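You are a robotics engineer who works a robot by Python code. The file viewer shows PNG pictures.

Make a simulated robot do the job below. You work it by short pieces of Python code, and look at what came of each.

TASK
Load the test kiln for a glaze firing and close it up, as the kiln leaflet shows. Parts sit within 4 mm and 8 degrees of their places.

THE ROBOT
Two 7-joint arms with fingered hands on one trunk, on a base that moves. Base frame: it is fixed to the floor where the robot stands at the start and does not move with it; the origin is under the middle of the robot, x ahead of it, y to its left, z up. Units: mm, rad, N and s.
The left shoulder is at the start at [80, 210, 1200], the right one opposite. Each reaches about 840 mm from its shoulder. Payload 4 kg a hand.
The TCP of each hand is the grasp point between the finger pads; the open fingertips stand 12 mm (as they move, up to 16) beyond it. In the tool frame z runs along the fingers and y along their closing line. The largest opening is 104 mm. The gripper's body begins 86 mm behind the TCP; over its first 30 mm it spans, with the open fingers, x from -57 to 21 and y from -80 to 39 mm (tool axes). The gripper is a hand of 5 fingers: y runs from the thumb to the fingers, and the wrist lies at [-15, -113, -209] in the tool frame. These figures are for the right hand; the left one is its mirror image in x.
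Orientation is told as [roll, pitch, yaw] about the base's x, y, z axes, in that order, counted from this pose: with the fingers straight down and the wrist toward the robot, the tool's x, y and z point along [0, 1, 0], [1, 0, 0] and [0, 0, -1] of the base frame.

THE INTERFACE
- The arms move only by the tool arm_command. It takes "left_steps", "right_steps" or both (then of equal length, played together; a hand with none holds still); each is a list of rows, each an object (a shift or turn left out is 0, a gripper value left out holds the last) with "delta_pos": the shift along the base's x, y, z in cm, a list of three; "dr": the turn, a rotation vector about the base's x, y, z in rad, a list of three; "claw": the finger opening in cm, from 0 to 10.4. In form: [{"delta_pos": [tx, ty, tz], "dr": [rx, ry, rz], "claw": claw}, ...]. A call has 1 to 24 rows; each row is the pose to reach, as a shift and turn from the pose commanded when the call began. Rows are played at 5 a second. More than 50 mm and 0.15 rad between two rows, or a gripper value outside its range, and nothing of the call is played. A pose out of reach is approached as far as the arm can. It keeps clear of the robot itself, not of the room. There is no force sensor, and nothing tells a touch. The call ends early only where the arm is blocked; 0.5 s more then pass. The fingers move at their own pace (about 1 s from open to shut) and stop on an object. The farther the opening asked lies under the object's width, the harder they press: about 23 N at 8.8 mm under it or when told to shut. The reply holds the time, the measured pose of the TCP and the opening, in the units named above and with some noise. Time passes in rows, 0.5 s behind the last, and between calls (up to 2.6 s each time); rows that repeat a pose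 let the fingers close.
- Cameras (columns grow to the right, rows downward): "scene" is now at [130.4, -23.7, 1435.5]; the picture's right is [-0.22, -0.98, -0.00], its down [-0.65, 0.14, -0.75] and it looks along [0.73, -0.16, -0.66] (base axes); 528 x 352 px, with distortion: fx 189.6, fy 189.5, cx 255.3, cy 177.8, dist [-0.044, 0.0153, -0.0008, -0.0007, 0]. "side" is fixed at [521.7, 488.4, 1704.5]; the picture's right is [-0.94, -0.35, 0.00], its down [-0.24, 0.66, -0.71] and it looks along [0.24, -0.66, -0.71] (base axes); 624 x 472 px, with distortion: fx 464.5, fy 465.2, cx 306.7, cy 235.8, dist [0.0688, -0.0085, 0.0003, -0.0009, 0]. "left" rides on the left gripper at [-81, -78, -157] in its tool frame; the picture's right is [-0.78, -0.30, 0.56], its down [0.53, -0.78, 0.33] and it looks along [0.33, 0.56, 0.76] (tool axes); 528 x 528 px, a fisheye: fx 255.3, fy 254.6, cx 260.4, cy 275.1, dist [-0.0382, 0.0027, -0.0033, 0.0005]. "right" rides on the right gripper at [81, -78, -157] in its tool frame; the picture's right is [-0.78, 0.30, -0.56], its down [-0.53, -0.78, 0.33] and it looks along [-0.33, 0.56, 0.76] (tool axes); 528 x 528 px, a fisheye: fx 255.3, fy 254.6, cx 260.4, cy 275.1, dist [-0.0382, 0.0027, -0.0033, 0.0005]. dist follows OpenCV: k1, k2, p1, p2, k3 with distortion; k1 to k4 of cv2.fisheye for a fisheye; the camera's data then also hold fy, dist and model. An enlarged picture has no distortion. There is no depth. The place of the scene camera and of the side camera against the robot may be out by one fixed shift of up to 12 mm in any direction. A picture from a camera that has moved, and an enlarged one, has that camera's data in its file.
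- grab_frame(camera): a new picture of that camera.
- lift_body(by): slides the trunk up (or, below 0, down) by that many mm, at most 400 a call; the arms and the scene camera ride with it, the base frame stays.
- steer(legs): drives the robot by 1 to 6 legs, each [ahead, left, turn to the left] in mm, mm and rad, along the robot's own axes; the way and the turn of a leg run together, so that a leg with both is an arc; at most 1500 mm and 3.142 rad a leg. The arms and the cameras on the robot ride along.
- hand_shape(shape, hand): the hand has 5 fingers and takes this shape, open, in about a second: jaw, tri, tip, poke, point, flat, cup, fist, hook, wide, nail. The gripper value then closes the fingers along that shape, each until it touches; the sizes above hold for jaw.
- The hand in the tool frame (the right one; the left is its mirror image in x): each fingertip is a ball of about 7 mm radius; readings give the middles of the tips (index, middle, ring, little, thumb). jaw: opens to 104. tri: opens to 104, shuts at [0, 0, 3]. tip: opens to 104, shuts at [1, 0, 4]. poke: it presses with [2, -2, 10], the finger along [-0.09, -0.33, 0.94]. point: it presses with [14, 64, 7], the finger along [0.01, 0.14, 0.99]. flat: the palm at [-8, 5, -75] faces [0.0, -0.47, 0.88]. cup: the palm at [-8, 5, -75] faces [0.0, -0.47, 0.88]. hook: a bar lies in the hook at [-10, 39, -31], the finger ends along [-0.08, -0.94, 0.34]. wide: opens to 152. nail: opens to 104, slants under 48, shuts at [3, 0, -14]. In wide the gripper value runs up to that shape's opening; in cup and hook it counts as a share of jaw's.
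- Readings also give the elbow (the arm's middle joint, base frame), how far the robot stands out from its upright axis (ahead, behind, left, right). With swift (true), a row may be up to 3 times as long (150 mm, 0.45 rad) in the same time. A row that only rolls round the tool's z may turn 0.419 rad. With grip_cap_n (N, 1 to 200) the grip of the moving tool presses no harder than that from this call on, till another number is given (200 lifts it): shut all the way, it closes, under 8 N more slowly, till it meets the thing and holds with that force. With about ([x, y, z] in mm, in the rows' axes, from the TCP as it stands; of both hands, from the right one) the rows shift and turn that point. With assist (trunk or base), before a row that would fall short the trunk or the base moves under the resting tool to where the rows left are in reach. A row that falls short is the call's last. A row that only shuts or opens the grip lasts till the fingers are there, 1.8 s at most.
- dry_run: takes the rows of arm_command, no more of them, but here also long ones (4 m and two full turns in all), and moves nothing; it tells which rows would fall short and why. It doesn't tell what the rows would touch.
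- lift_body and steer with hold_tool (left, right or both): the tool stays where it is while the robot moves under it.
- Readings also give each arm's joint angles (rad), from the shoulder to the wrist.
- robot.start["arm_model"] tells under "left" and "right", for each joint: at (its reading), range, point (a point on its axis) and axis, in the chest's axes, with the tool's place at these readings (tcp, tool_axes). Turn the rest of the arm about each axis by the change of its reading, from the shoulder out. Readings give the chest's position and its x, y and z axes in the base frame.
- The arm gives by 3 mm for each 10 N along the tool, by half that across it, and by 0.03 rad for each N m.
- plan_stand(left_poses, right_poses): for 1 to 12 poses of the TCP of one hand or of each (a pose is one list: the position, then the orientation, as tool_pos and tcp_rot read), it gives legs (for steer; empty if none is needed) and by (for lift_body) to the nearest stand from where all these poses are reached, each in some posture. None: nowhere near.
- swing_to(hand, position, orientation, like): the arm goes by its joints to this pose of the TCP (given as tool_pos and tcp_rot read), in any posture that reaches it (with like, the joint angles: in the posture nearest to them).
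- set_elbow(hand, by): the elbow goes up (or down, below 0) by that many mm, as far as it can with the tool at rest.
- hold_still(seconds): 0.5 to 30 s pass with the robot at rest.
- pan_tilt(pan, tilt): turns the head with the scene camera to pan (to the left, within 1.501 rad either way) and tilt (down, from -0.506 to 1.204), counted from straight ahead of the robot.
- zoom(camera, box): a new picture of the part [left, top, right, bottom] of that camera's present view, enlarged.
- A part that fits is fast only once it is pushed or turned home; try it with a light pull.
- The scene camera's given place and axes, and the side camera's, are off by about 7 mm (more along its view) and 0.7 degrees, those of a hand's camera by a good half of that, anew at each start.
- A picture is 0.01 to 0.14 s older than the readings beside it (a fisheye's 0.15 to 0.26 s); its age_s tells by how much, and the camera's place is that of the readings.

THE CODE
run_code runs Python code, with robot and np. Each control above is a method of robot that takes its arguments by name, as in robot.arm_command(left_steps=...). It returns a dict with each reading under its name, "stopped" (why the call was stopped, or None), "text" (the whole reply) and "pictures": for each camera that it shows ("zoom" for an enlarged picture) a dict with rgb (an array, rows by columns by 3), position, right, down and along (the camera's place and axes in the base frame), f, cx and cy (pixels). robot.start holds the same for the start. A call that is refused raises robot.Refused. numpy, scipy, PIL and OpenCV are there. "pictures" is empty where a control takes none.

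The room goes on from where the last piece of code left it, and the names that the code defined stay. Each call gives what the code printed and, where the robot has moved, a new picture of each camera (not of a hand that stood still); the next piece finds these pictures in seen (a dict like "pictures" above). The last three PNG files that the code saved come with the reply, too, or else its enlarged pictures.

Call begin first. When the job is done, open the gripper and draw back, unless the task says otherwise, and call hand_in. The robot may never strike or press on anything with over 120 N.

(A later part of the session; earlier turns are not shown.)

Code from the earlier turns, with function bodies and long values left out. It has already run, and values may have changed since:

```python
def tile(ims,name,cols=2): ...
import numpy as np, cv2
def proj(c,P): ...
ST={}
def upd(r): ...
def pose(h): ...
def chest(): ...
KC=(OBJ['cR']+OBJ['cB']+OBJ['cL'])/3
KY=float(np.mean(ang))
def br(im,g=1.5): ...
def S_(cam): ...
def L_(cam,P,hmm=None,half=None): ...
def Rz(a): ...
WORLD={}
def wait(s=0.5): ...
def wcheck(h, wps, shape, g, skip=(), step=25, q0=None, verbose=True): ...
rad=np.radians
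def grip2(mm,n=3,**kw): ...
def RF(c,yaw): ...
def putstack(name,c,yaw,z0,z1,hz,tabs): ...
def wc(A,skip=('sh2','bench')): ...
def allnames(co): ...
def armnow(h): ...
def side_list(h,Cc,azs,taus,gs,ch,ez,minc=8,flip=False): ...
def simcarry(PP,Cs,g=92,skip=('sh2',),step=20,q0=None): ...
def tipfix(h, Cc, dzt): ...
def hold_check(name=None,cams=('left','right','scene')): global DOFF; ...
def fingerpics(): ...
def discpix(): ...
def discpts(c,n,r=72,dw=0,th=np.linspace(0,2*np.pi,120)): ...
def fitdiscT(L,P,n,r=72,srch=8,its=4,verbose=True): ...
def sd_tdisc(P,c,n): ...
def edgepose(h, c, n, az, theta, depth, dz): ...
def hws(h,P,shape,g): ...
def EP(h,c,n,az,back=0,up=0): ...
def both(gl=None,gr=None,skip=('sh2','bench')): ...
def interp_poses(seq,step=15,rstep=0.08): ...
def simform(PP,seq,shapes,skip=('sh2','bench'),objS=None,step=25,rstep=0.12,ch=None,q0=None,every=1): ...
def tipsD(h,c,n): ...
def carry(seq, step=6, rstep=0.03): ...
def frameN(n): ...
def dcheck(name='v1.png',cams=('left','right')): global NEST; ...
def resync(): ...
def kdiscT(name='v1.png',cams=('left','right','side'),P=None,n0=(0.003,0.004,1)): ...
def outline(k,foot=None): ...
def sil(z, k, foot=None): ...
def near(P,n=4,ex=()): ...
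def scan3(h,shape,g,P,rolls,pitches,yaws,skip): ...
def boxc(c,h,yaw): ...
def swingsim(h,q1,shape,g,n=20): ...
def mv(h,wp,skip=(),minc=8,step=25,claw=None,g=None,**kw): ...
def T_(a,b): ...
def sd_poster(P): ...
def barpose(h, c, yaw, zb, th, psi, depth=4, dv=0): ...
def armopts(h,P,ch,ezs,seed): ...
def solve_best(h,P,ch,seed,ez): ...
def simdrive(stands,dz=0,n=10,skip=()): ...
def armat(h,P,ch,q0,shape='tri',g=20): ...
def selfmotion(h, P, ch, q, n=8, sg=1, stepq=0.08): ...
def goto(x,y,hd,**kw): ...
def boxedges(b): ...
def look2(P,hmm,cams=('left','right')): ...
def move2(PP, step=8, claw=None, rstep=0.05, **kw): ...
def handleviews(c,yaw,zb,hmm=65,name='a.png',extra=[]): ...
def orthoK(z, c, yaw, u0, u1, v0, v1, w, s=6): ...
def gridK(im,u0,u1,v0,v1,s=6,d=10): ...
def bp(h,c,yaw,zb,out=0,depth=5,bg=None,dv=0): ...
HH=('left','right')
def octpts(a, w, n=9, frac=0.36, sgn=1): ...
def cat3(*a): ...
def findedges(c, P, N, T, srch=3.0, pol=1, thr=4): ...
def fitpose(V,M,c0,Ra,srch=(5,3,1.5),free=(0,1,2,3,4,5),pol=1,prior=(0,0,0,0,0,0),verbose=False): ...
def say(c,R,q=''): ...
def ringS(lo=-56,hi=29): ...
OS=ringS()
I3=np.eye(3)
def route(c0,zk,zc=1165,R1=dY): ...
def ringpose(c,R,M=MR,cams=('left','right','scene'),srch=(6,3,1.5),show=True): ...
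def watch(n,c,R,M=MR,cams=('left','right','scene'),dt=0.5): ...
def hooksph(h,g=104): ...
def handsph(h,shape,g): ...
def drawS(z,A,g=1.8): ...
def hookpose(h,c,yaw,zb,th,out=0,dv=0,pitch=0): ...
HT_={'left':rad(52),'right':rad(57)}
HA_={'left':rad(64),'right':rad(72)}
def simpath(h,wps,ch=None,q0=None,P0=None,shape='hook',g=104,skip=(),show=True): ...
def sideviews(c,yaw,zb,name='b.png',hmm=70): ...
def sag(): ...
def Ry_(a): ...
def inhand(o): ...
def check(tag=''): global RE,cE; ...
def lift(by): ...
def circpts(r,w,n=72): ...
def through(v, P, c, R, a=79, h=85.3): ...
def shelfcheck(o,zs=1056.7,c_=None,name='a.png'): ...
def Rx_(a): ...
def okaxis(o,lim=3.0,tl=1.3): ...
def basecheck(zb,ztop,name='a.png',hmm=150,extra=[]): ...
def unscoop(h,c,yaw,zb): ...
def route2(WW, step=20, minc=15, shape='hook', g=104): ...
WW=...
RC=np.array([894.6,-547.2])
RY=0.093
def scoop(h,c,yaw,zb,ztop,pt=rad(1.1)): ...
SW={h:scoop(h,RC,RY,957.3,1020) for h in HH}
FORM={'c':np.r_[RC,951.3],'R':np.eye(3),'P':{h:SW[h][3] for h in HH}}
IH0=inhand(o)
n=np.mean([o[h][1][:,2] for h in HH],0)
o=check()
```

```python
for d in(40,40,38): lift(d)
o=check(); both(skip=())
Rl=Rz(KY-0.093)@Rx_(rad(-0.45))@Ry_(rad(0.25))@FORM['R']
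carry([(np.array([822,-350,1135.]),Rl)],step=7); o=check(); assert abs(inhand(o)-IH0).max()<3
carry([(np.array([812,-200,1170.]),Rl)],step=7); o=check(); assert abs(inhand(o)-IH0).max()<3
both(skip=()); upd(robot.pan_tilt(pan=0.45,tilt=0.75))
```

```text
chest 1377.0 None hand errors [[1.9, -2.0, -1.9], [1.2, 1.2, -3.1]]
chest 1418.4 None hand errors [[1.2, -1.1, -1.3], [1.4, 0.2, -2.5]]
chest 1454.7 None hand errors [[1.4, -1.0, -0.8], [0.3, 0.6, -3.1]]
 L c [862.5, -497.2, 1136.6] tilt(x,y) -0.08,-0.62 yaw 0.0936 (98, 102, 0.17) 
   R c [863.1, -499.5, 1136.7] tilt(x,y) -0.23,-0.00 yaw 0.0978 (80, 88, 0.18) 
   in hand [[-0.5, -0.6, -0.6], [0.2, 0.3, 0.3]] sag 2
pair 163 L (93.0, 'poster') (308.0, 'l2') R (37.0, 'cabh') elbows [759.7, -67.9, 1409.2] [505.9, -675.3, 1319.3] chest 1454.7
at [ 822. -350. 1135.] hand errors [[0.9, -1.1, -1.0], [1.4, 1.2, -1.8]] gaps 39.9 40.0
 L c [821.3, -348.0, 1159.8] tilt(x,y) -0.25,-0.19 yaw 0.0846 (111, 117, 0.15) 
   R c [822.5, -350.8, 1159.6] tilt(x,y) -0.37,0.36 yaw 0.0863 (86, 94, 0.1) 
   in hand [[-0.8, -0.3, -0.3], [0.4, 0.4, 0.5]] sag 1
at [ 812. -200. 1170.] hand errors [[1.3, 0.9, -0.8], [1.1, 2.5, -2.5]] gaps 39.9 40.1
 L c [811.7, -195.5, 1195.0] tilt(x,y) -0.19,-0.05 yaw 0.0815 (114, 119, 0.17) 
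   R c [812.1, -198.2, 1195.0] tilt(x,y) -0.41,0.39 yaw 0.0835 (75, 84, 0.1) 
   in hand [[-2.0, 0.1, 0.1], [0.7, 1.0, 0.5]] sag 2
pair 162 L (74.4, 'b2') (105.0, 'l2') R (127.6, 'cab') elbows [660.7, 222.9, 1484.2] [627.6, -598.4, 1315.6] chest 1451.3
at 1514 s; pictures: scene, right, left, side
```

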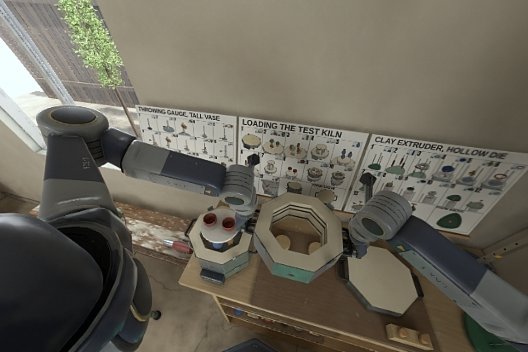

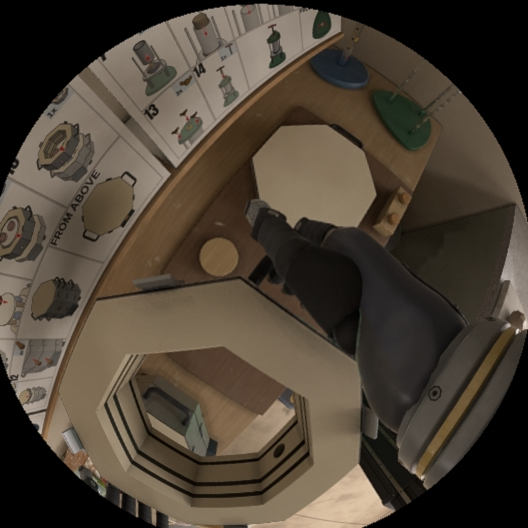

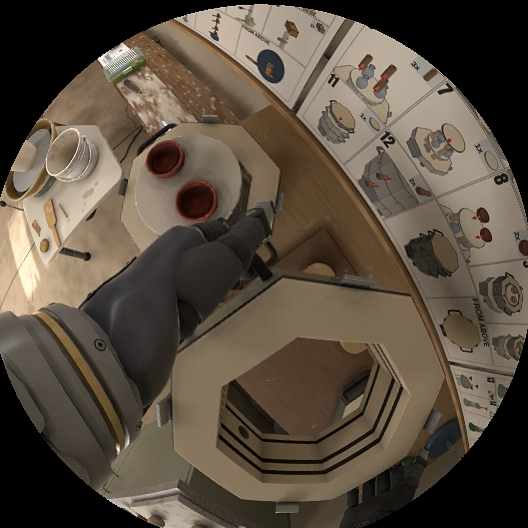

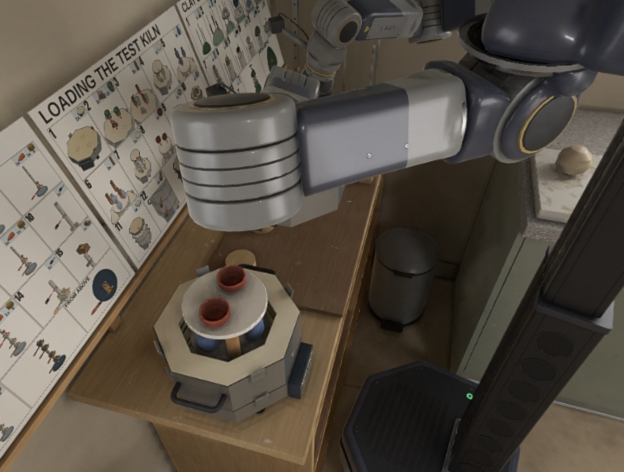

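```python
print(ST['left_joint angles'],ST['right_joint angles'])
carry([(np.array([813,-60,1170.]),Rl)],step=7); o=check(); assert abs(inhand(o)-IH0).max()<4
print(ST['left_joint angles'],ST['right_joint angles'])
carry([(np.array([KC[0]+0.7,KC[1]-2.5,1170.]),Rl)],step=7); o=check(); assert abs(inhand(o)-IH0).max()<4
print(ST['left_joint angles'],ST['right_joint angles']); both(skip=()); okaxis(o,lim=5)
lift(-22); lift(-22); o=check(); okaxis(o,lim=5); shelfcheck(o)
```

```text
[0.93, 1.66, -1.911, 2.061, -1.962, 1.11, -0.141] [0.49, 1.101, -1.422, 1.751, -2.281, 1.634, -0.672]
at [ 813.  -60. 1170.] hand errors [[1.4, 2.7, -2.1], [1.6, 3.1, -2.4]] gaps 39.7 40.1
 L c [813.0, -56.2, 1195.4] tilt(x,y) -0.42,-0.08 yaw 0.0827 (102, 119, 0.21) 
   R c [814.0, -56.9, 1194.4] tilt(x,y) -0.60,0.34 yaw 0.0834 (72, 81, 0.15) 
   in hand [[-1.3, -0.4, 0.0], [0.8, 1.0, 0.8]] sag 2
[1.391, 1.735, -1.96, 2.014, -1.796, 0.904, -0.689] [0.01, 1.162, -1.36, 1.491, -2.292, 1.646, -0.443]
at [ 815.2   69.8 1170. ] hand errors [[0.8, 3.1, -1.4], [1.2, 3.2, -3.2]] gaps 39.7 40.1
 L c [813.3, 73.9, 1193.9] tilt(x,y) -0.59,-0.02 yaw 0.0818 (100, 112, 0.24) 
   R c [814.9, 74.4, 1194.6] tilt(x,y) -0.62,0.14 yaw 0.0884 (62, 77, 0.2) 
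   in hand [[-1.1, 0.7, 0.6], [0.9, 1.6, 0.6]] sag 1
[1.635, 1.71, -1.943, 1.756, -1.52, 0.878, -1.299] [-0.429, 1.26, -1.297, 1.051, -2.269, 1.564, -0.398]
pair 163 L (93.3, 'b1') (120.0, 'l3') R (93.0, 'b2') elbows [465.5, 289.7, 1501.9] [695.6, -358.2, 1352.2] chest 1451.4
   off axis 2.0 tilt 0.61 bottom z 1109.2
chest 1430.3 None hand errors [[0.4, 2.8, -1.1], [1.6, 3.4, -2.8]]
chest 1409.7 None hand errors [[2.5, 2.7, -1.8], [0.9, 4.1, -2.8]]
 L c [814.5, 74.0, 1150.0] tilt(x,y) -0.57,-0.11 yaw 0.0784 (106, 117, 0.22) 
   R c [816.9, 74.8, 1151.2] tilt(x,y) -1.12,0.50 yaw 0.0793 (73, 84, 0.1) 
   in hand [[-1.5, -0.1, 0.0], [0.4, 1.1, 0.4]] sag 2
   off axis 3.1 tilt 0.87 bottom z 1065.6
left shelf [ 813.7   71.  1056.7] (36, 37, 0.11) ring axis at shelf height minus shelf [1.8 3.2]
right shelf [ 816.2   73.1 1056.7] (36, 36, 0.22) ring axis at shelf height minus shelf [2.6 0.8]
at 1528 s; pictures: scene, right, left, side, a.png
```

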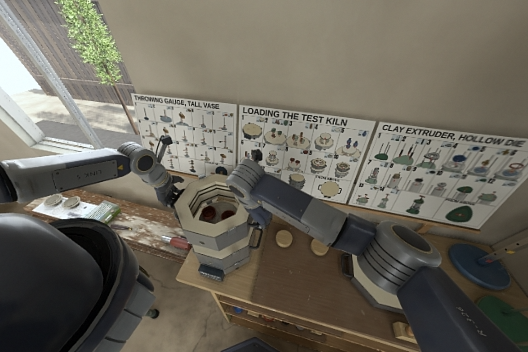

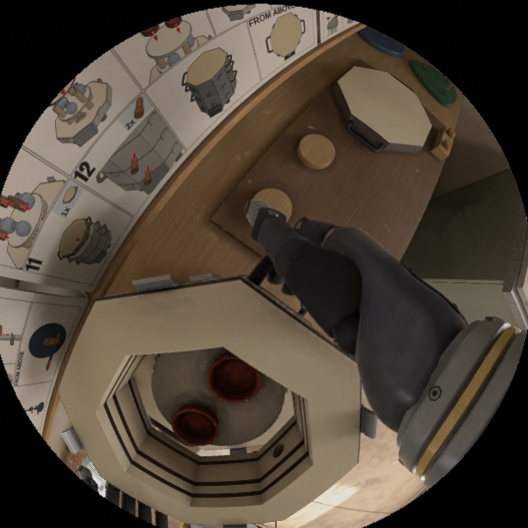

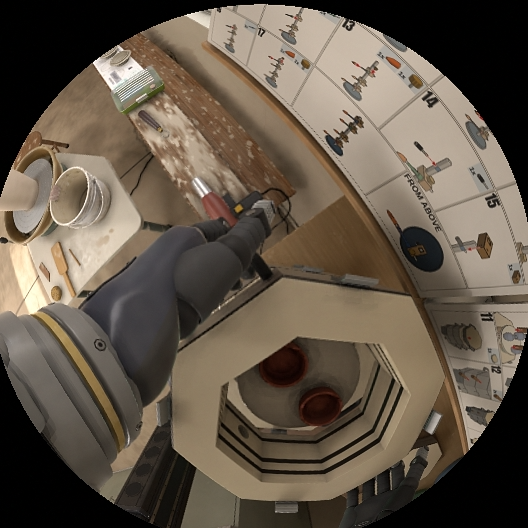

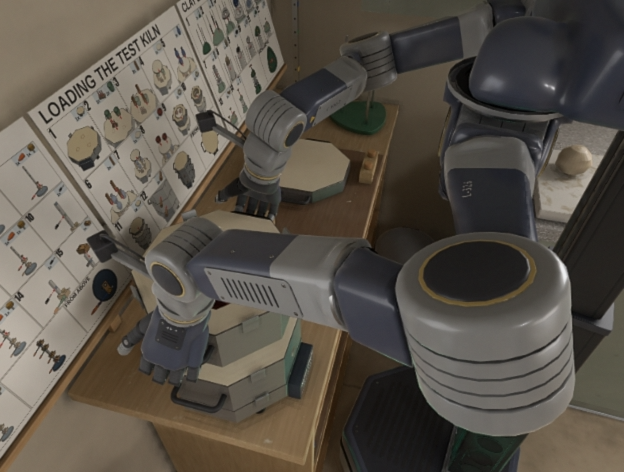

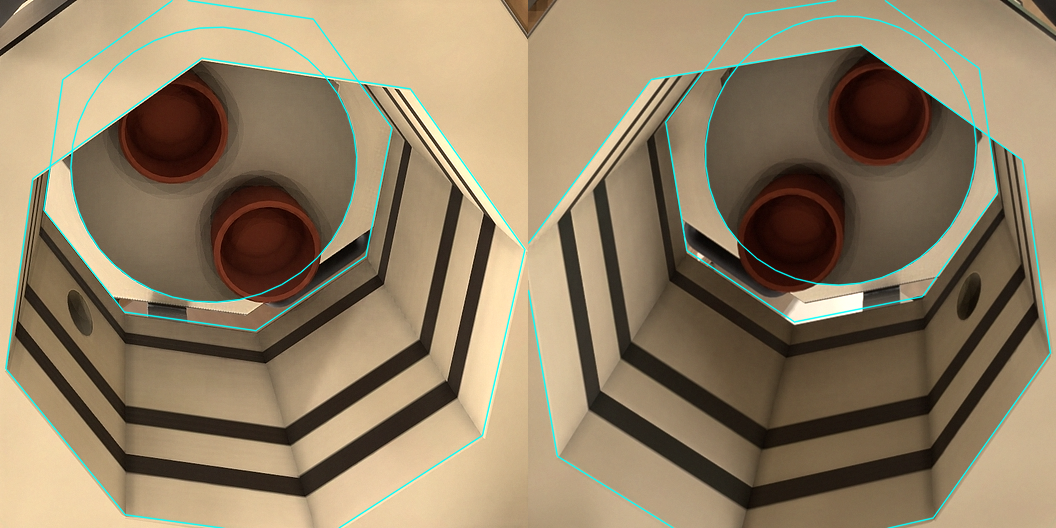

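```python
carry([(FORM['c']+[-1.0,-1.8,0],Ry_(rad(0.6))@FORM['R'])],rstep=0.004,step=1); o=check(); okaxis(o); shelfcheck(o)
for d in(-20,-21):
    lift(d); o=check(); okaxis(o)
shelfcheck(o); basecheck(1015,1100,name='b.png')
```

```text
at [ 814.2   68.  1126. ] hand errors [[1.0, 3.1, -0.5], [-0.2, 3.3, -2.4]] gaps 39.8 39.9
 L c [812.4, 73.0, 1150.6] tilt(x,y) 0.04,0.01 yaw 0.0782 (108, 118, 0.23) 
   R c [814.6, 71.1, 1151.4] tilt(x,y) -0.20,0.61 yaw 0.0836 (66, 82, 0.12) 
   in hand [[-2.0, 0.5, -0.3], [0.8, 1.6, 0.7]] sag 2
   off axis 1.0 tilt 0.32 bottom z 1066.0
left shelf [ 814.1   72.2 1056.7] (35, 37, 0.05) ring axis at shelf height minus shelf [-1.8  0.8]
right shelf [ 815.8   71.2 1056.7] (36, 37, 0.15) ring axis at shelf height minus shelf [-0.9 -1.1]
chest 1389.0 None hand errors [[1.6, 2.8, -1.6], [0.5, 4.5, -2.6]]
 L c [813.4, 74.3, 1130.8] tilt(x,y) 0.04,-0.05 yaw 0.0804 (113, 120, 0.2) 
   R c [814.7, 72.4, 1131.6] tilt(x,y) -0.19,0.35 yaw 0.0847 (76, 89, 0.11) 
   in hand [[-1.6, 0.1, 0.0], [0.6, 1.5, 1.0]] sag 2
   off axis 1.2 tilt 0.17 bottom z 1046.2
chest 1363.8 None hand errors [[2.0, 2.9, -2.3], [0.9, 3.8, -3.9]]
 L c [812.5, 73.2, 1110.5] tilt(x,y) -0.22,0.01 yaw 0.0827 (115, 127, 0.22) 
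   R c [813.7, 71.8, 1110.1] tilt(x,y) -0.44,0.38 yaw 0.0835 (85, 95, 0.11) 
   in hand [[-1.5, 0.2, -0.1], [0.7, 1.7, 1.0]] sag 1
   off axis 1.4 tilt 0.38 bottom z 1025.3
left shelf [ 813.4   70.8 1056.7] (39, 39, 0.07) ring axis at shelf height minus shelf [-0.7  2.4]
right shelf [ 814.4   72.2 1056.7] (42, 42, 0.14) ring axis at shelf height minus shelf [-0.3 -0.8]
at 1532 s; pictures: scene, right, left, side, a.png, b.png
```

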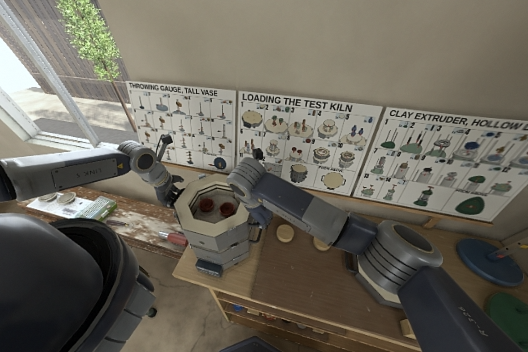

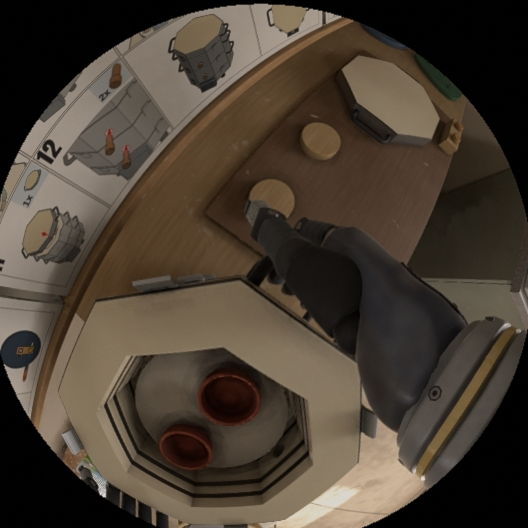

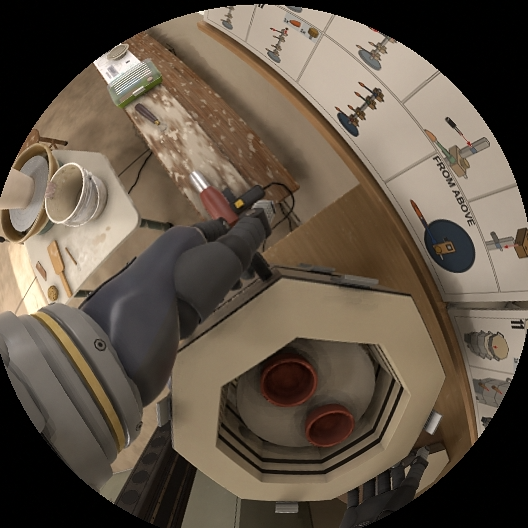

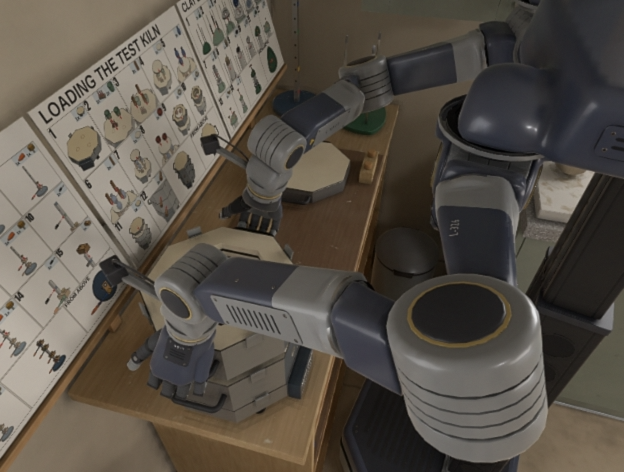

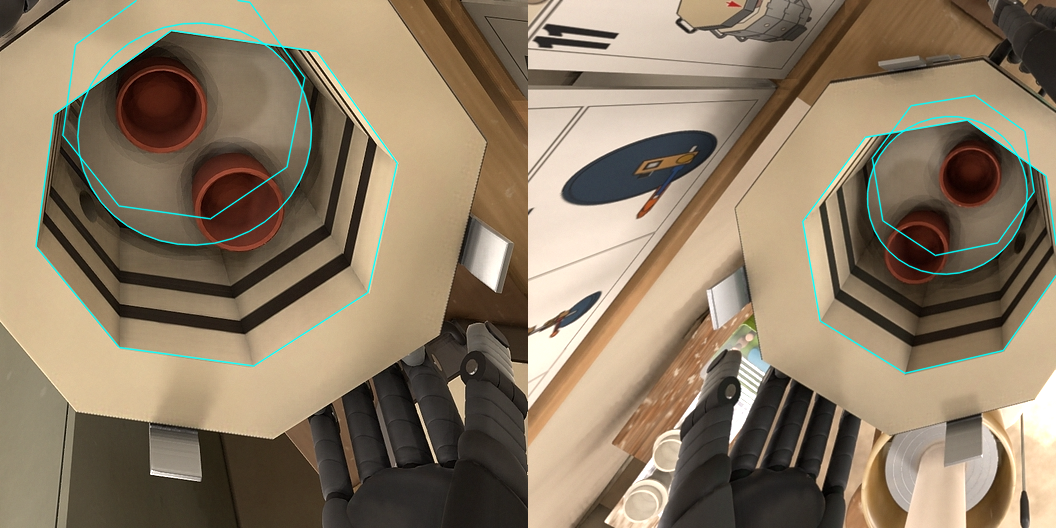

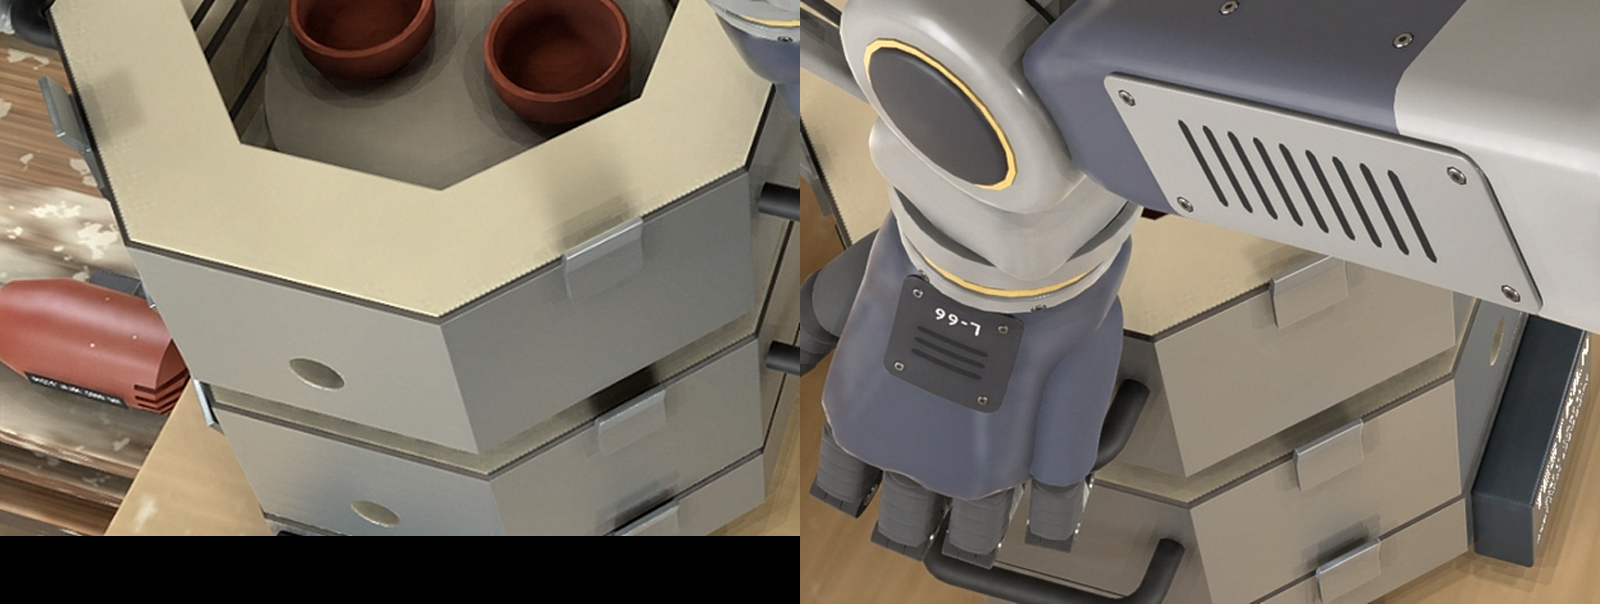

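```python
carry([(FORM['c']+[1.3,0,0],FORM['R'])]); o=check(); okaxis(o)
for d in(-8,-7,-6):
    lift(d); o=check(); okaxis(o,lim=4,tl=1.6)
lift(-6); lift(-6); o=ringpose(np.r_[KC[:2],1090.4],Rz(KY)); print(FORM['c'],sag())
zt=np.mean([o[h][0][2] for h in HH]); assert abs(zt-1090.4)<2.5
putstack('kr',KC,KY,920,1090.5,[976,1061],[1005.2,1090.5])
UW={h:unscoop(h,KC,KY,1061) for h in HH}
for h in HH: simpath(h,UW[h])
for i in range(3): move2({h:UW[h][i] for h in HH},step=4)
both(skip=())
o=ringpose(np.r_[KC[:2],1090.4],Rz(KY)); shelfcheck(o); basecheck(1005,1100,name='b.png')
```

```text
at [ 815.5   68.  1085. ] hand errors [[1.3, 4.4, -1.6], [1.4, 3.6, -2.7]] gaps 40.1 39.9
 L c [814.8, 72.2, 1110.6] tilt(x,y) 0.11,0.14 yaw 0.0835 (116, 122, 0.18) 
   R c [815.6, 70.6, 1108.9] tilt(x,y) -0.02,0.48 yaw 0.0839 (81, 93, 0.11) 
   in hand [[-1.5, 0.0, -0.1], [0.8, 1.7, 1.1]] sag 1
   off axis 1.5 tilt 0.31 bottom z 1024.8
chest 1359.1 None hand errors [[1.5, 2.3, -0.8], [1.5, 2.6, -2.9]]
 L c [815.4, 72.3, 1101.1] tilt(x,y) 0.23,-0.10 yaw 0.0845 (118, 127, 0.19) 
   R c [816.0, 71.0, 1102.3] tilt(x,y) 0.06,0.35 yaw 0.0838 (81, 95, 0.13) 
   in hand [[-1.4, 0.4, 0.1], [1.0, 1.6, 0.7]] sag 2
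   off axis 1.4 tilt 0.19 bottom z 1016.7
chest 1352.6 None hand errors [[2.2, 2.3, -1.4], [1.4, 3.2, -1.9]]
 L c [816.1, 71.4, 1094.2] tilt(x,y) 0.20,-0.03 yaw 0.0829 (120, 126, 0.22) 
   R c [816.5, 72.6, 1093.7] tilt(x,y) 0.02,0.23 yaw 0.0820 (85, 97, 0.11) 
   in hand [[-1.5, -0.0, 0.2], [0.5, 1.2, 0.8]] sag 2
   off axis 1.9 tilt 0.15 bottom z 1008.9
chest 1346.9 None hand errors [[1.9, 2.9, -1.5], [1.2, 4.2, -2.7]]
 L c [814.3, 72.1, 1088.8] tilt(x,y) 0.11,-0.18 yaw 0.0827 (120, 131, 0.24) 
   R c [815.6, 71.7, 1090.2] tilt(x,y) -0.09,0.19 yaw 0.0859 (84, 95, 0.11) 
   in hand [[-1.3, 0.4, -1.0], [0.8, 1.6, -0.2]] sag 1
   off axis 0.6 tilt 0.01 bottom z 1004.5
chest 1342.3 None hand errors [[0.7, 2.8, -0.1], [-0.1, 2.3, -0.2]]
chest 1332.3 None hand errors [[1.4, 3.6, 0.4], [0.5, 2.3, 0.2]]
left c [815.1, 72.7, 1089.3] tilt(x,y) 0.22,-0.34 yaw 0.0839 (119, 129, 0.22)
right c [816.2, 70.8, 1090.3] tilt(x,y) -0.12,0.21 yaw 0.0850 (80, 93, 0.09)
scene c [816.3, 73.9, 1088.5] tilt(x,y) -0.10,0.12 yaw 0.0857 (56, 104, 0.42)
[ 815.5   68.  1052. ] [[[0, -1, 0], [0, 0, 0], [0, 0, 0], [-1, 0, -1]], [[0, 0, 0], [0, 0, 0], [0, 0, 0], [-1, 0, 1]]]
left [ 822.  176. 1047.] hand (7.1, 'kr_h1L') arm (108.0, 'kr_t11') margin (0.26, 1) e 0.0 [1.61, 1.74, -1.96, 1.79, -1.62, 0.87, -1.2]
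left [ 820.  208. 1046.] hand (5.4, 'kr_h1L') arm (108.7, 'kr_t11') margin (0.22, 1) e 0.0 [1.64, 1.74, -1.96, 1.74, -1.6, 0.87, -1.3]
left [ 819.  210. 1080.] hand (9.8, 'kr_h1L') arm (118.5, 'kr_t11') margin (0.2, 1) e 0.0 [1.67, 1.8, -1.89, 1.75, -1.51, 0.93, -1.34]
right [ 839.  -28. 1043.] hand (6.7, 'kr_h1R') arm (102.7, 'kr_t12') margin (0.41, 6) e 0.0 [-0.45, 1.27, -1.3, 1.02, -2.29, 1.6, -0.41]
right [ 841.  -60. 1041.] hand (6.6, 'kr_h1R') arm (102.9, 'kr_t12') margin (0.37, 6) e 0.0 [-0.36, 1.26, -1.33, 1.12, -2.3, 1.64, -0.42]
right [ 842.  -62. 1075.] hand (9.6, 'kr_h1R') arm (110.0, 'kr_t12') margin (0.3, 6) e 0.0 [-0.36, 1.31, -1.29, 1.15, -2.26, 1.7, -0.43]
errors {'left': [-1.4, -1.4, -0.1], 'right': [-2.0, -2.3, -1.1]}
errors {'left': [1.1, -0.4, -0.2], 'right': [1.4, 0.7, 1.2]}
errors {'left': [-1.7, -0.5, 0.1], 'right': [-0.2, -0.3, -0.4]}
pair 177 L (10.8, 'kr_h1L') (109.0, 'l3') R (11.9, 'kr_h1R') elbows [450.3, 284.4, 1408.9] [702.0, -375.0, 1249.8] chest 1332.3
left c [814.4, 72.5, 1088.5] tilt(x,y) 0.15,-0.30 yaw 0.0840 (120, 132, 0.21)
right c [817.1, 70.7, 1089.1] tilt(x,y) 0.14,0.35 yaw 0.0830 (70, 84, 0.16)
scene c [817.1, 74.8, 1085.6] tilt(x,y) 0.87,-0.09 yaw 0.0889 (64, 115, 0.51)
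left shelf [ 814.6   73.6 1056.7] (26, 43, 0.49) ring axis at shelf height minus shelf [-0.3 -1. ]
right shelf [ 816.9   70.6 1056.7] (42, 48, 0.19) ring axis at shelf height minus shelf [ 0.1 -0.1]
at 1548 s; pictures: scene, right, left, side, a.png, b.png
```

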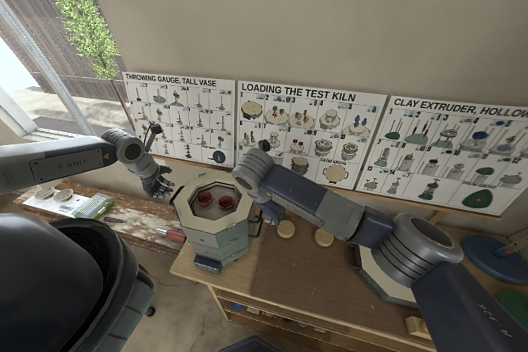

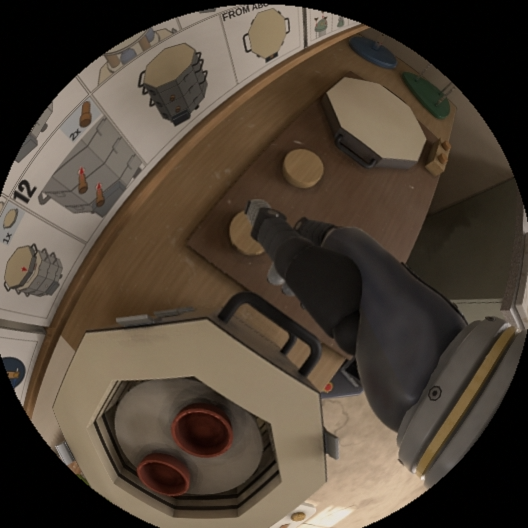

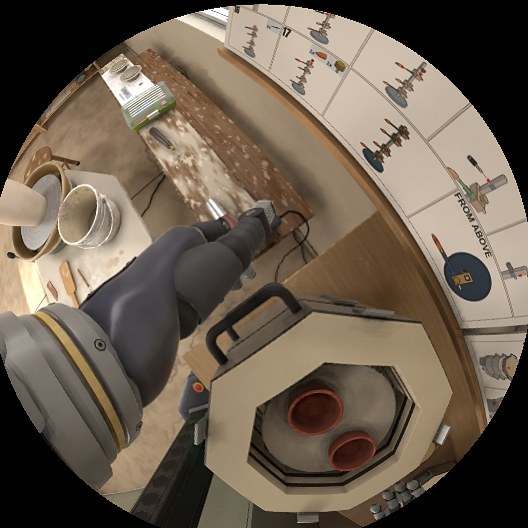

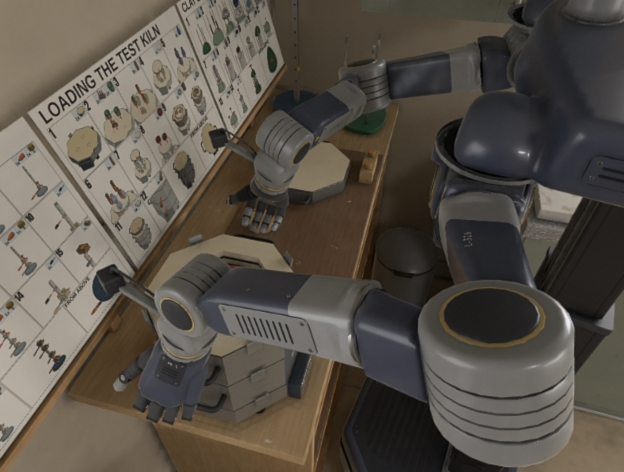

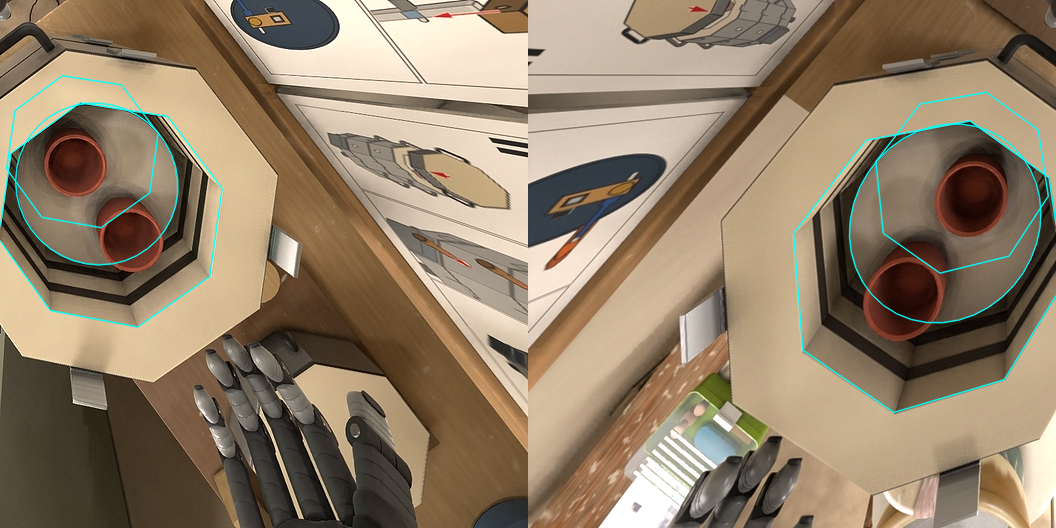

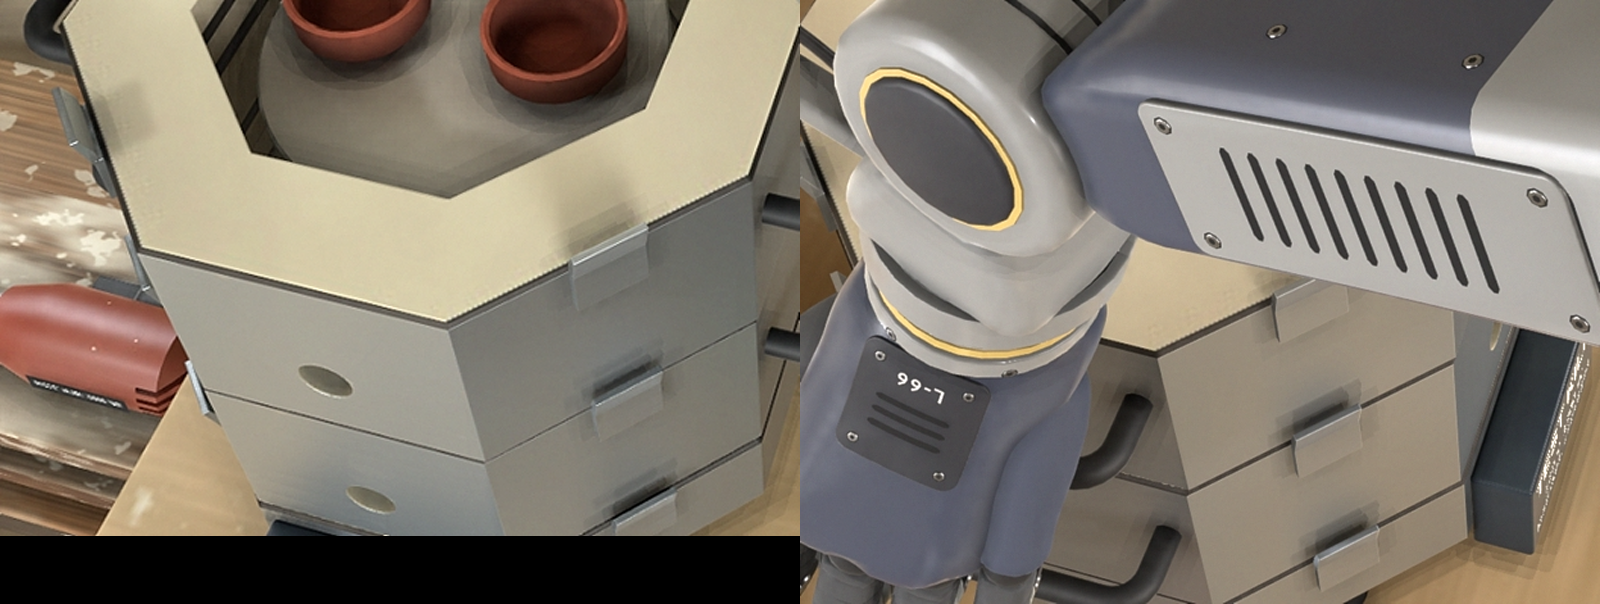

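```python
r=upd(robot.lift_body(by=95)); wait(); both(skip=())
WW=[{h:hookpose(h,[813,-150],KY,1185,HT_[h]+0.08,out=33) for h in HH},{h:hookpose(h,[830,-380],RY,1160,HT_[h]+0.08,out=20) for h in HH}]
route2(WW); both(skip=())
upd(robot.pan_tilt(pan=-0.5,tilt=0.75))
for h in HH: upd(robot.hand_shape(shape='jaw',hand=h))
JW={}
for g in(18,12,4):
    grip2(g,n=3); wait(); JW[g]=np.array(ST['right_fingertips']); print(g,JW[g].round(1).tolist(),np.array(ST['left_fingertips']).round(1).tolist())
grip2(17,n=2); wait()
print(handsph('right','jaw',17)[:48].round().reshape(4,12,4)[:,[0,2,6]].tolist())
MLID=octpts(118,0,n=11)
o=ringpose(np.r_[RC,901.],Rz(RY),M=MLID)
```

```text
pair 176 L (80.7, 'kr_body') (154.0, 'l3') R (80.2, 'kr_body') elbows [451.5, 280.2, 1505.3] [702.8, -372.1, 1345.0] chest 1427.0
clearance (54.0, 'kr_body', [824.0, -104.0, 1170.0]) joint margin 0.21 q [0.23, 1.69, -1.87, 1.69, -1.81, 1.33, 0.12] elbow [ 762.   47. 1467.]
clearance (50.3, 'cabh', [857.0, -497.0, 1149.0]) joint margin 0.24 q [0.98, 1.17, -1.41, 1.68, -2.19, 1.51, -1.23] elbow [ 526. -674. 1308.]
errors {'left': [0.5, 0.4, 0.8], 'right': [2.1, 1.2, 1.6]}
errors {'left': [0.7, -1.0, -1.1], 'right': [0.2, 0.1, -1.4]}
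pair 161 L (125.1, 'kr_h1R') (215.0, 'l2') R (48.7, 'cabh') elbows [760.8, 56.2, 1441.5] [527.8, -678.3, 1309.2] chest 1425.5
18 [[6.4, 15.9, 3.8], [-10.7, 15.9, 5.0], [-27.9, 17.1, -0.2], [-43.4, 18.7, -12.3], [-0.1, -17.6, 2.8]] [[-6.2, 16.4, 3.8], [11.5, 16.4, 3.6], [27.6, 16.6, -0.4], [42.6, 18.3, -12.3], [0.3, -15.9, 2.4]]
12 [[6.3, 12.2, 3.4], [-10.6, 13.6, 4.6], [-28.2, 15.1, 0.0], [-43.0, 15.1, -12.2], [-0.4, -13.5, 3.1]] [[-5.4, 13.2, 4.7], [11.2, 12.9, 3.2], [26.4, 14.3, 0.2], [43.0, 15.8, -12.5], [0.6, -12.8, 3.5]]
4 [[5.8, 8.6, 3.9], [-10.2, 9.4, 4.3], [-28.5, 9.8, 0.2], [-42.4, 10.9, -11.6], [0.3, -10.1, 2.6]] [[-6.1, 8.9, 4.3], [10.7, 8.4, 4.1], [27.1, 9.7, -0.5], [43.5, 10.4, -12.5], [-0.2, -9.9, 2.9]]
[[[6.0, 16.0, 4.0, 7.0], [7.0, 24.0, -9.0, 8.0], [10.0, 31.0, -35.0, 8.0]], [[-11.0, 16.0, 4.0, 7.0], [-11.0, 30.0, -9.0, 8.0], [-10.0, 42.0, -35.0, 8.0]], [[-27.0, 16.0, 0.0, 7.0], [-27.0, 30.0, -13.0, 8.0], [-28.0, 40.0, -39.0, 8.0]], [[-43.0, 16.0, -12.0, 7.0], [-44.0, 24.0, -25.0, 8.0], [-46.0, 31.0, -51.0, 8.0]]]
left c [893.5, -544.7, 904.7] tilt(x,y) 0.10,-0.36 yaw 0.0951 (66, 88, 0.2)
right c [897.0, -547.7, 903.6] tilt(x,y) -0.11,1.34 yaw 0.0923 (57, 68, 0.2)
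scene c [894.7, -545.3, 906.6] tilt(x,y) 0.37,-0.18 yaw 0.0911 (60, 84, 0.22)
at 1569 s; pictures: scene, right, left, side
```

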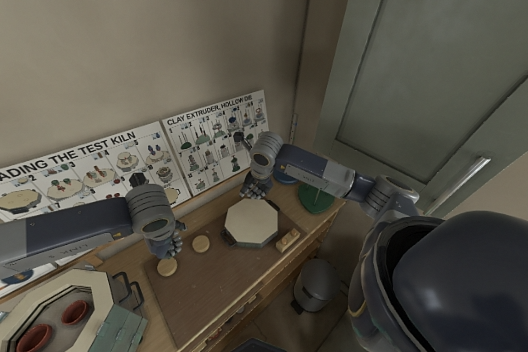

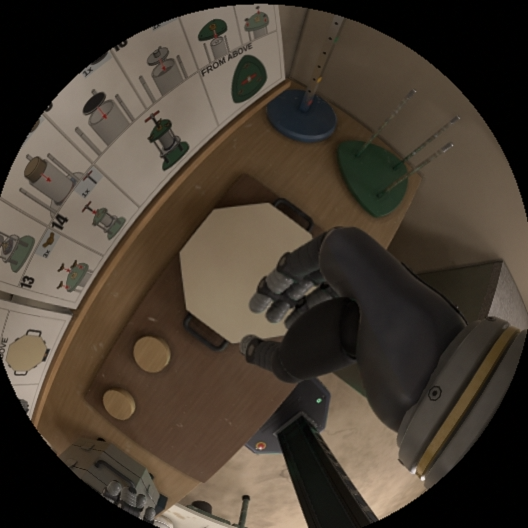

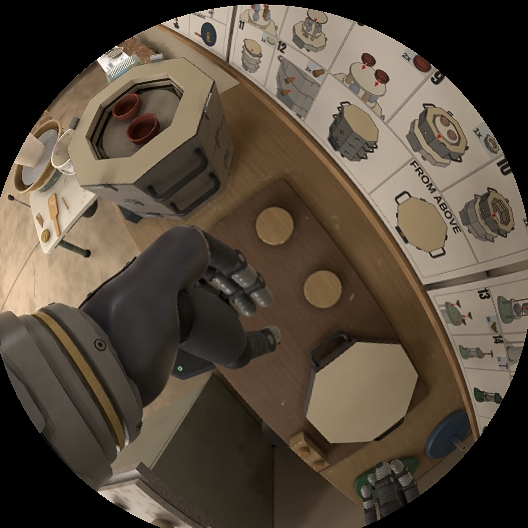

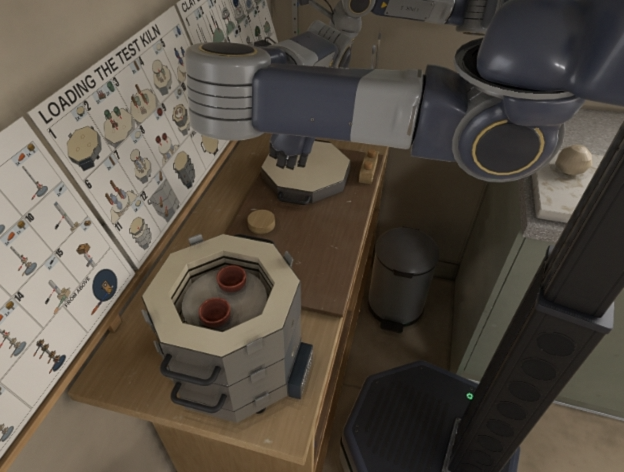

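```python
LC=np.array([895.0,-546.3]); LY=0.093; rf=RF(LC,LY)
def orthoV(z,c,yaw,u,v0,v1,w0,w1,s=7):
    vv,ww=np.meshgrid(np.arange(v1,v0,-1/s),np.arange(w1,w0,-1/s)); P=np.c_[vv.ravel(),np.full(vv.size,-u),ww.ravel()]@Rz(yaw).T+[c[0],c[1],0]
    uv=proj(z,P).astype(np.float32); im=br(cv2.remap(z['rgb'],uv[:,0].reshape(vv.shape),uv[:,1].reshape(vv.shape),cv2.INTER_CUBIC),2.2).copy()
    for w in range(int(np.ceil(w0/10)*10),int(w1),10):
        y=int((w1-w)*s); cv2.line(im,(0,y),(im.shape[1],y),(0,255,255),1); cv2.putText(im,str(w),(2,y-2),0,0.45,(255,255,0))
    return im
ims=[]
for cam in('side','scene','left'):
    S_(cam); z=L_(cam,rf([(-135,0,881)])[0],75); print(cam,((z['position']-np.r_[LC,881])@Rz(LY)).round())
    for u in(-120,-148.5): ims.append(orthoV(z,LC,LY,u,-58,58,850,912))
tile(ims,'a.png',2)
```

```text
side [-282. 1060.  812.]
scene [-388.  309.  758.]
left [-10. 310. 468.]
at 1569 s; pictures: a.png
```

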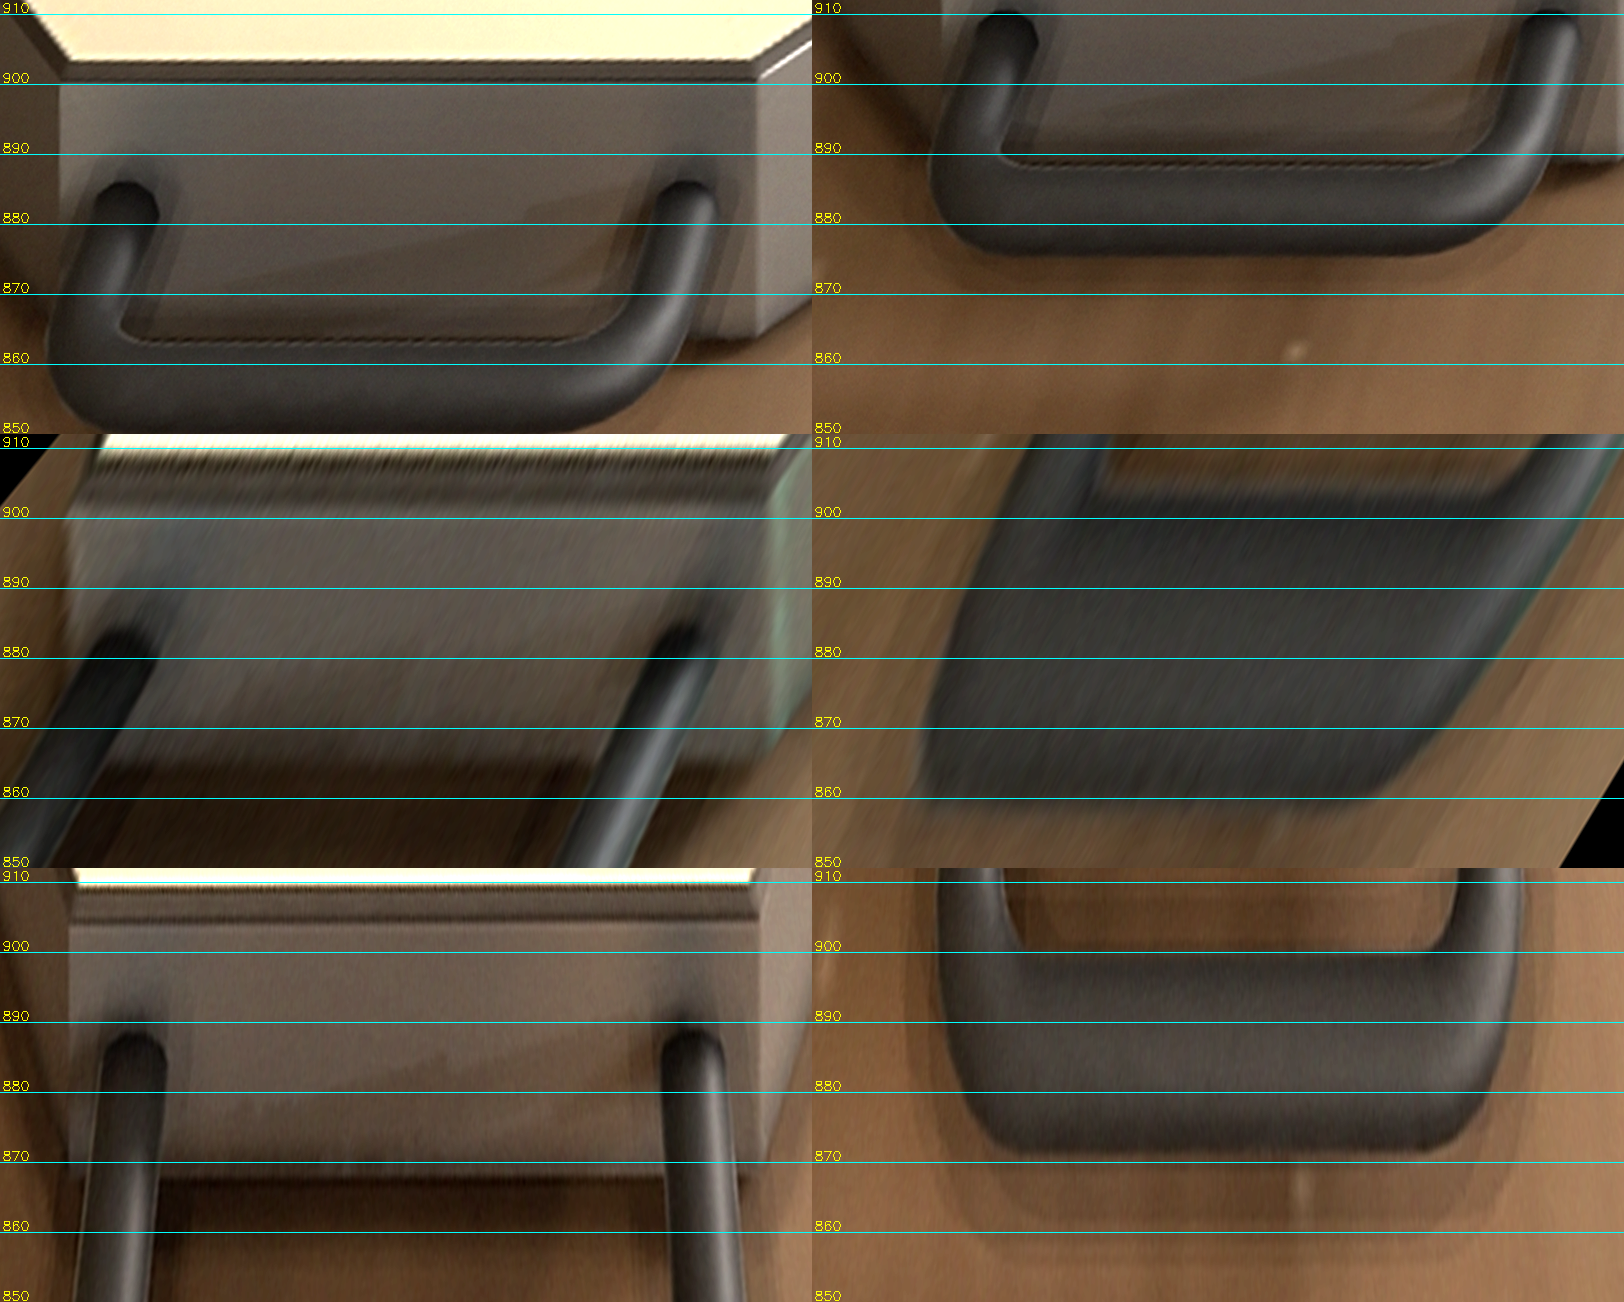

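```python
putstack('st',LC,LY,861.5,901.7,[881.7],[])
LG={'left':(rad(57),rad(8)),'right':(rad(58),rad(8))}
def lp(h,c,yaw,zb,out=0,depth=3): return bp(h,c,yaw,zb,out=out,depth=depth,bg=LG,dv=8)
for h in HH:
    for g in(16,4):
        A=hws(h,lp(h,LC,LY,881.7),'jaw',g); Q=(A[:,:3]-[LC[0],LC[1],881.7])@Rz(LY)
        print(h,g,'tips',Q[[0,12,24,36,48]].round().tolist(),'lowest',(A[:,2]-A[:,3]).min().round(1),wc(A,['board','st_body']),wc(A,[k for k in WORLD if k!='st_body']))
cp,cR_=chest()
for cz in(1240,1200):
    chL=(np.r_[cp[:2],cz],cR_); dzc=np.array([0,0,cz-cp[2]]); qq={}
    for h in HH:
        P0=(pose(h)[0]+dzc,pose(h)[1]); qq[h]=simpath(h,[lp(h,LC,LY,950,out=6),lp(h,LC,LY,900,out=6),lp(h,LC,LY,881.7)],ch=chL,P0=P0,shape='jaw',g=16)
```

```text
left 16 tips [[15.0, 158.0, -14.0], [-2.0, 157.0, -16.0], [-18.0, 158.0, -14.0], [-36.0, 163.0, -6.0], [9.0, 133.0, 4.0]] lowest 859.2 (2.9, 'st_h0L') (4.0, 'st_body')
left 4 tips [[15.0, 153.0, -10.0], [-2.0, 152.0, -12.0], [-18.0, 153.0, -11.0], [-36.0, 158.0, -3.0], [9.0, 138.0, 1.0]] lowest 862.4 (-2.9, 'st_h0L') (9.1, 'st_body')
right 16 tips [[15.0, -158.0, -13.0], [-2.0, -157.0, -15.0], [-18.0, -158.0, -14.0], [-36.0, -163.0, -6.0], [9.0, -132.0, 4.0]] lowest 859.3 (2.9, 'st_h0R') (4.0, 'st_body')
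right 4 tips [[15.0, -153.0, -10.0], [-2.0, -152.0, -12.0], [-18.0, -153.0, -11.0], [-36.0, -158.0, -3.0], [9.0, -138.0, 0.0]] lowest 862.5 (-2.9, 'st_h0R') (9.1, 'st_body')
left [ 889. -393.  947.] hand (40.3, 'poster') arm (65.4, 'kr_t12') margin (0.53, 6) e 0.0 [-0.24, 1.5, -1.69, 0.84, -1.67, 1.48, -0.17]
left [ 889. -393.  897.] hand (1.7, 'st_h0L') arm (50.8, 'kr_t12') margin (0.53, 6) e 0.0 [-0.27, 1.41, -1.72, 0.79, -1.71, 1.39, -0.19]
left [ 890. -399.  879.] hand (-1.3, 'board') arm (49.1, 'kr_t12') margin (0.62, 6) e 0.0 [-0.31, 1.38, -1.73, 0.72, -1.71, 1.36, -0.2]
right [ 918. -698.  947.] hand (28.8, 'st_body') arm (27.8, 'cab') margin (0.49, 6) e 0.0 [0.81, 1.35, -1.3, 0.76, -1.97, 1.46, -1.79]
right [ 918. -698.  897.] hand (2.0, 'st_h0R') arm (30.5, 'cab') margin (0.56, 6) e 0.0 [0.79, 1.27, -1.32, 0.7, -2.0, 1.36, -1.82]
right [ 917. -692.  879.] hand (-1.2, 'board') arm (69.4, 'cab') margin (0.66, 4) e 0.0 [0.78, 1.24, -1.33, 0.69, -2.01, 1.33, -1.81]
left [ 889. -393.  947.] hand (40.3, 'poster') arm (32.3, 'kr_t12') margin (0.46, 6) e 0.0 [-0.23, 1.57, -1.66, 0.86, -1.64, 1.55, -0.18]
left [ 889. -393.  897.] hand (1.7, 'st_h0L') arm (33.4, 'kr_t12') margin (0.47, 6) e 0.0 [-0.25, 1.49, -1.7, 0.83, -1.68, 1.46, -0.18]
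left [ 890. -399.  879.] hand (-1.3, 'board') arm (32.1, 'kr_body') margin (0.55, 6) e 0.0 [-0.28, 1.45, -1.71, 0.78, -1.69, 1.43, -0.19]
right [ 918. -698.  947.] hand (-0.8, 'st_body') arm (30.6, 'cab') margin (0.47, 6) e 0.0 [0.82, 1.41, -1.27, 0.78, -1.95, 1.53, -1.79]
right [ 918. -698.  897.] hand (2.0, 'st_h0R') arm (33.5, 'cab') margin (0.48, 6) e 0.0 [0.81, 1.33, -1.3, 0.75, -1.98, 1.44, -1.8]
right [ 917. -692.  879.] hand (-1.2, 'board') arm (73.0, 'cab') margin (0.58, 6) e 0.0 [0.81, 1.3, -1.31, 0.76, -2.0, 1.41, -1.78]
at 1569 s; pictures: none, as the robot has not moved
```

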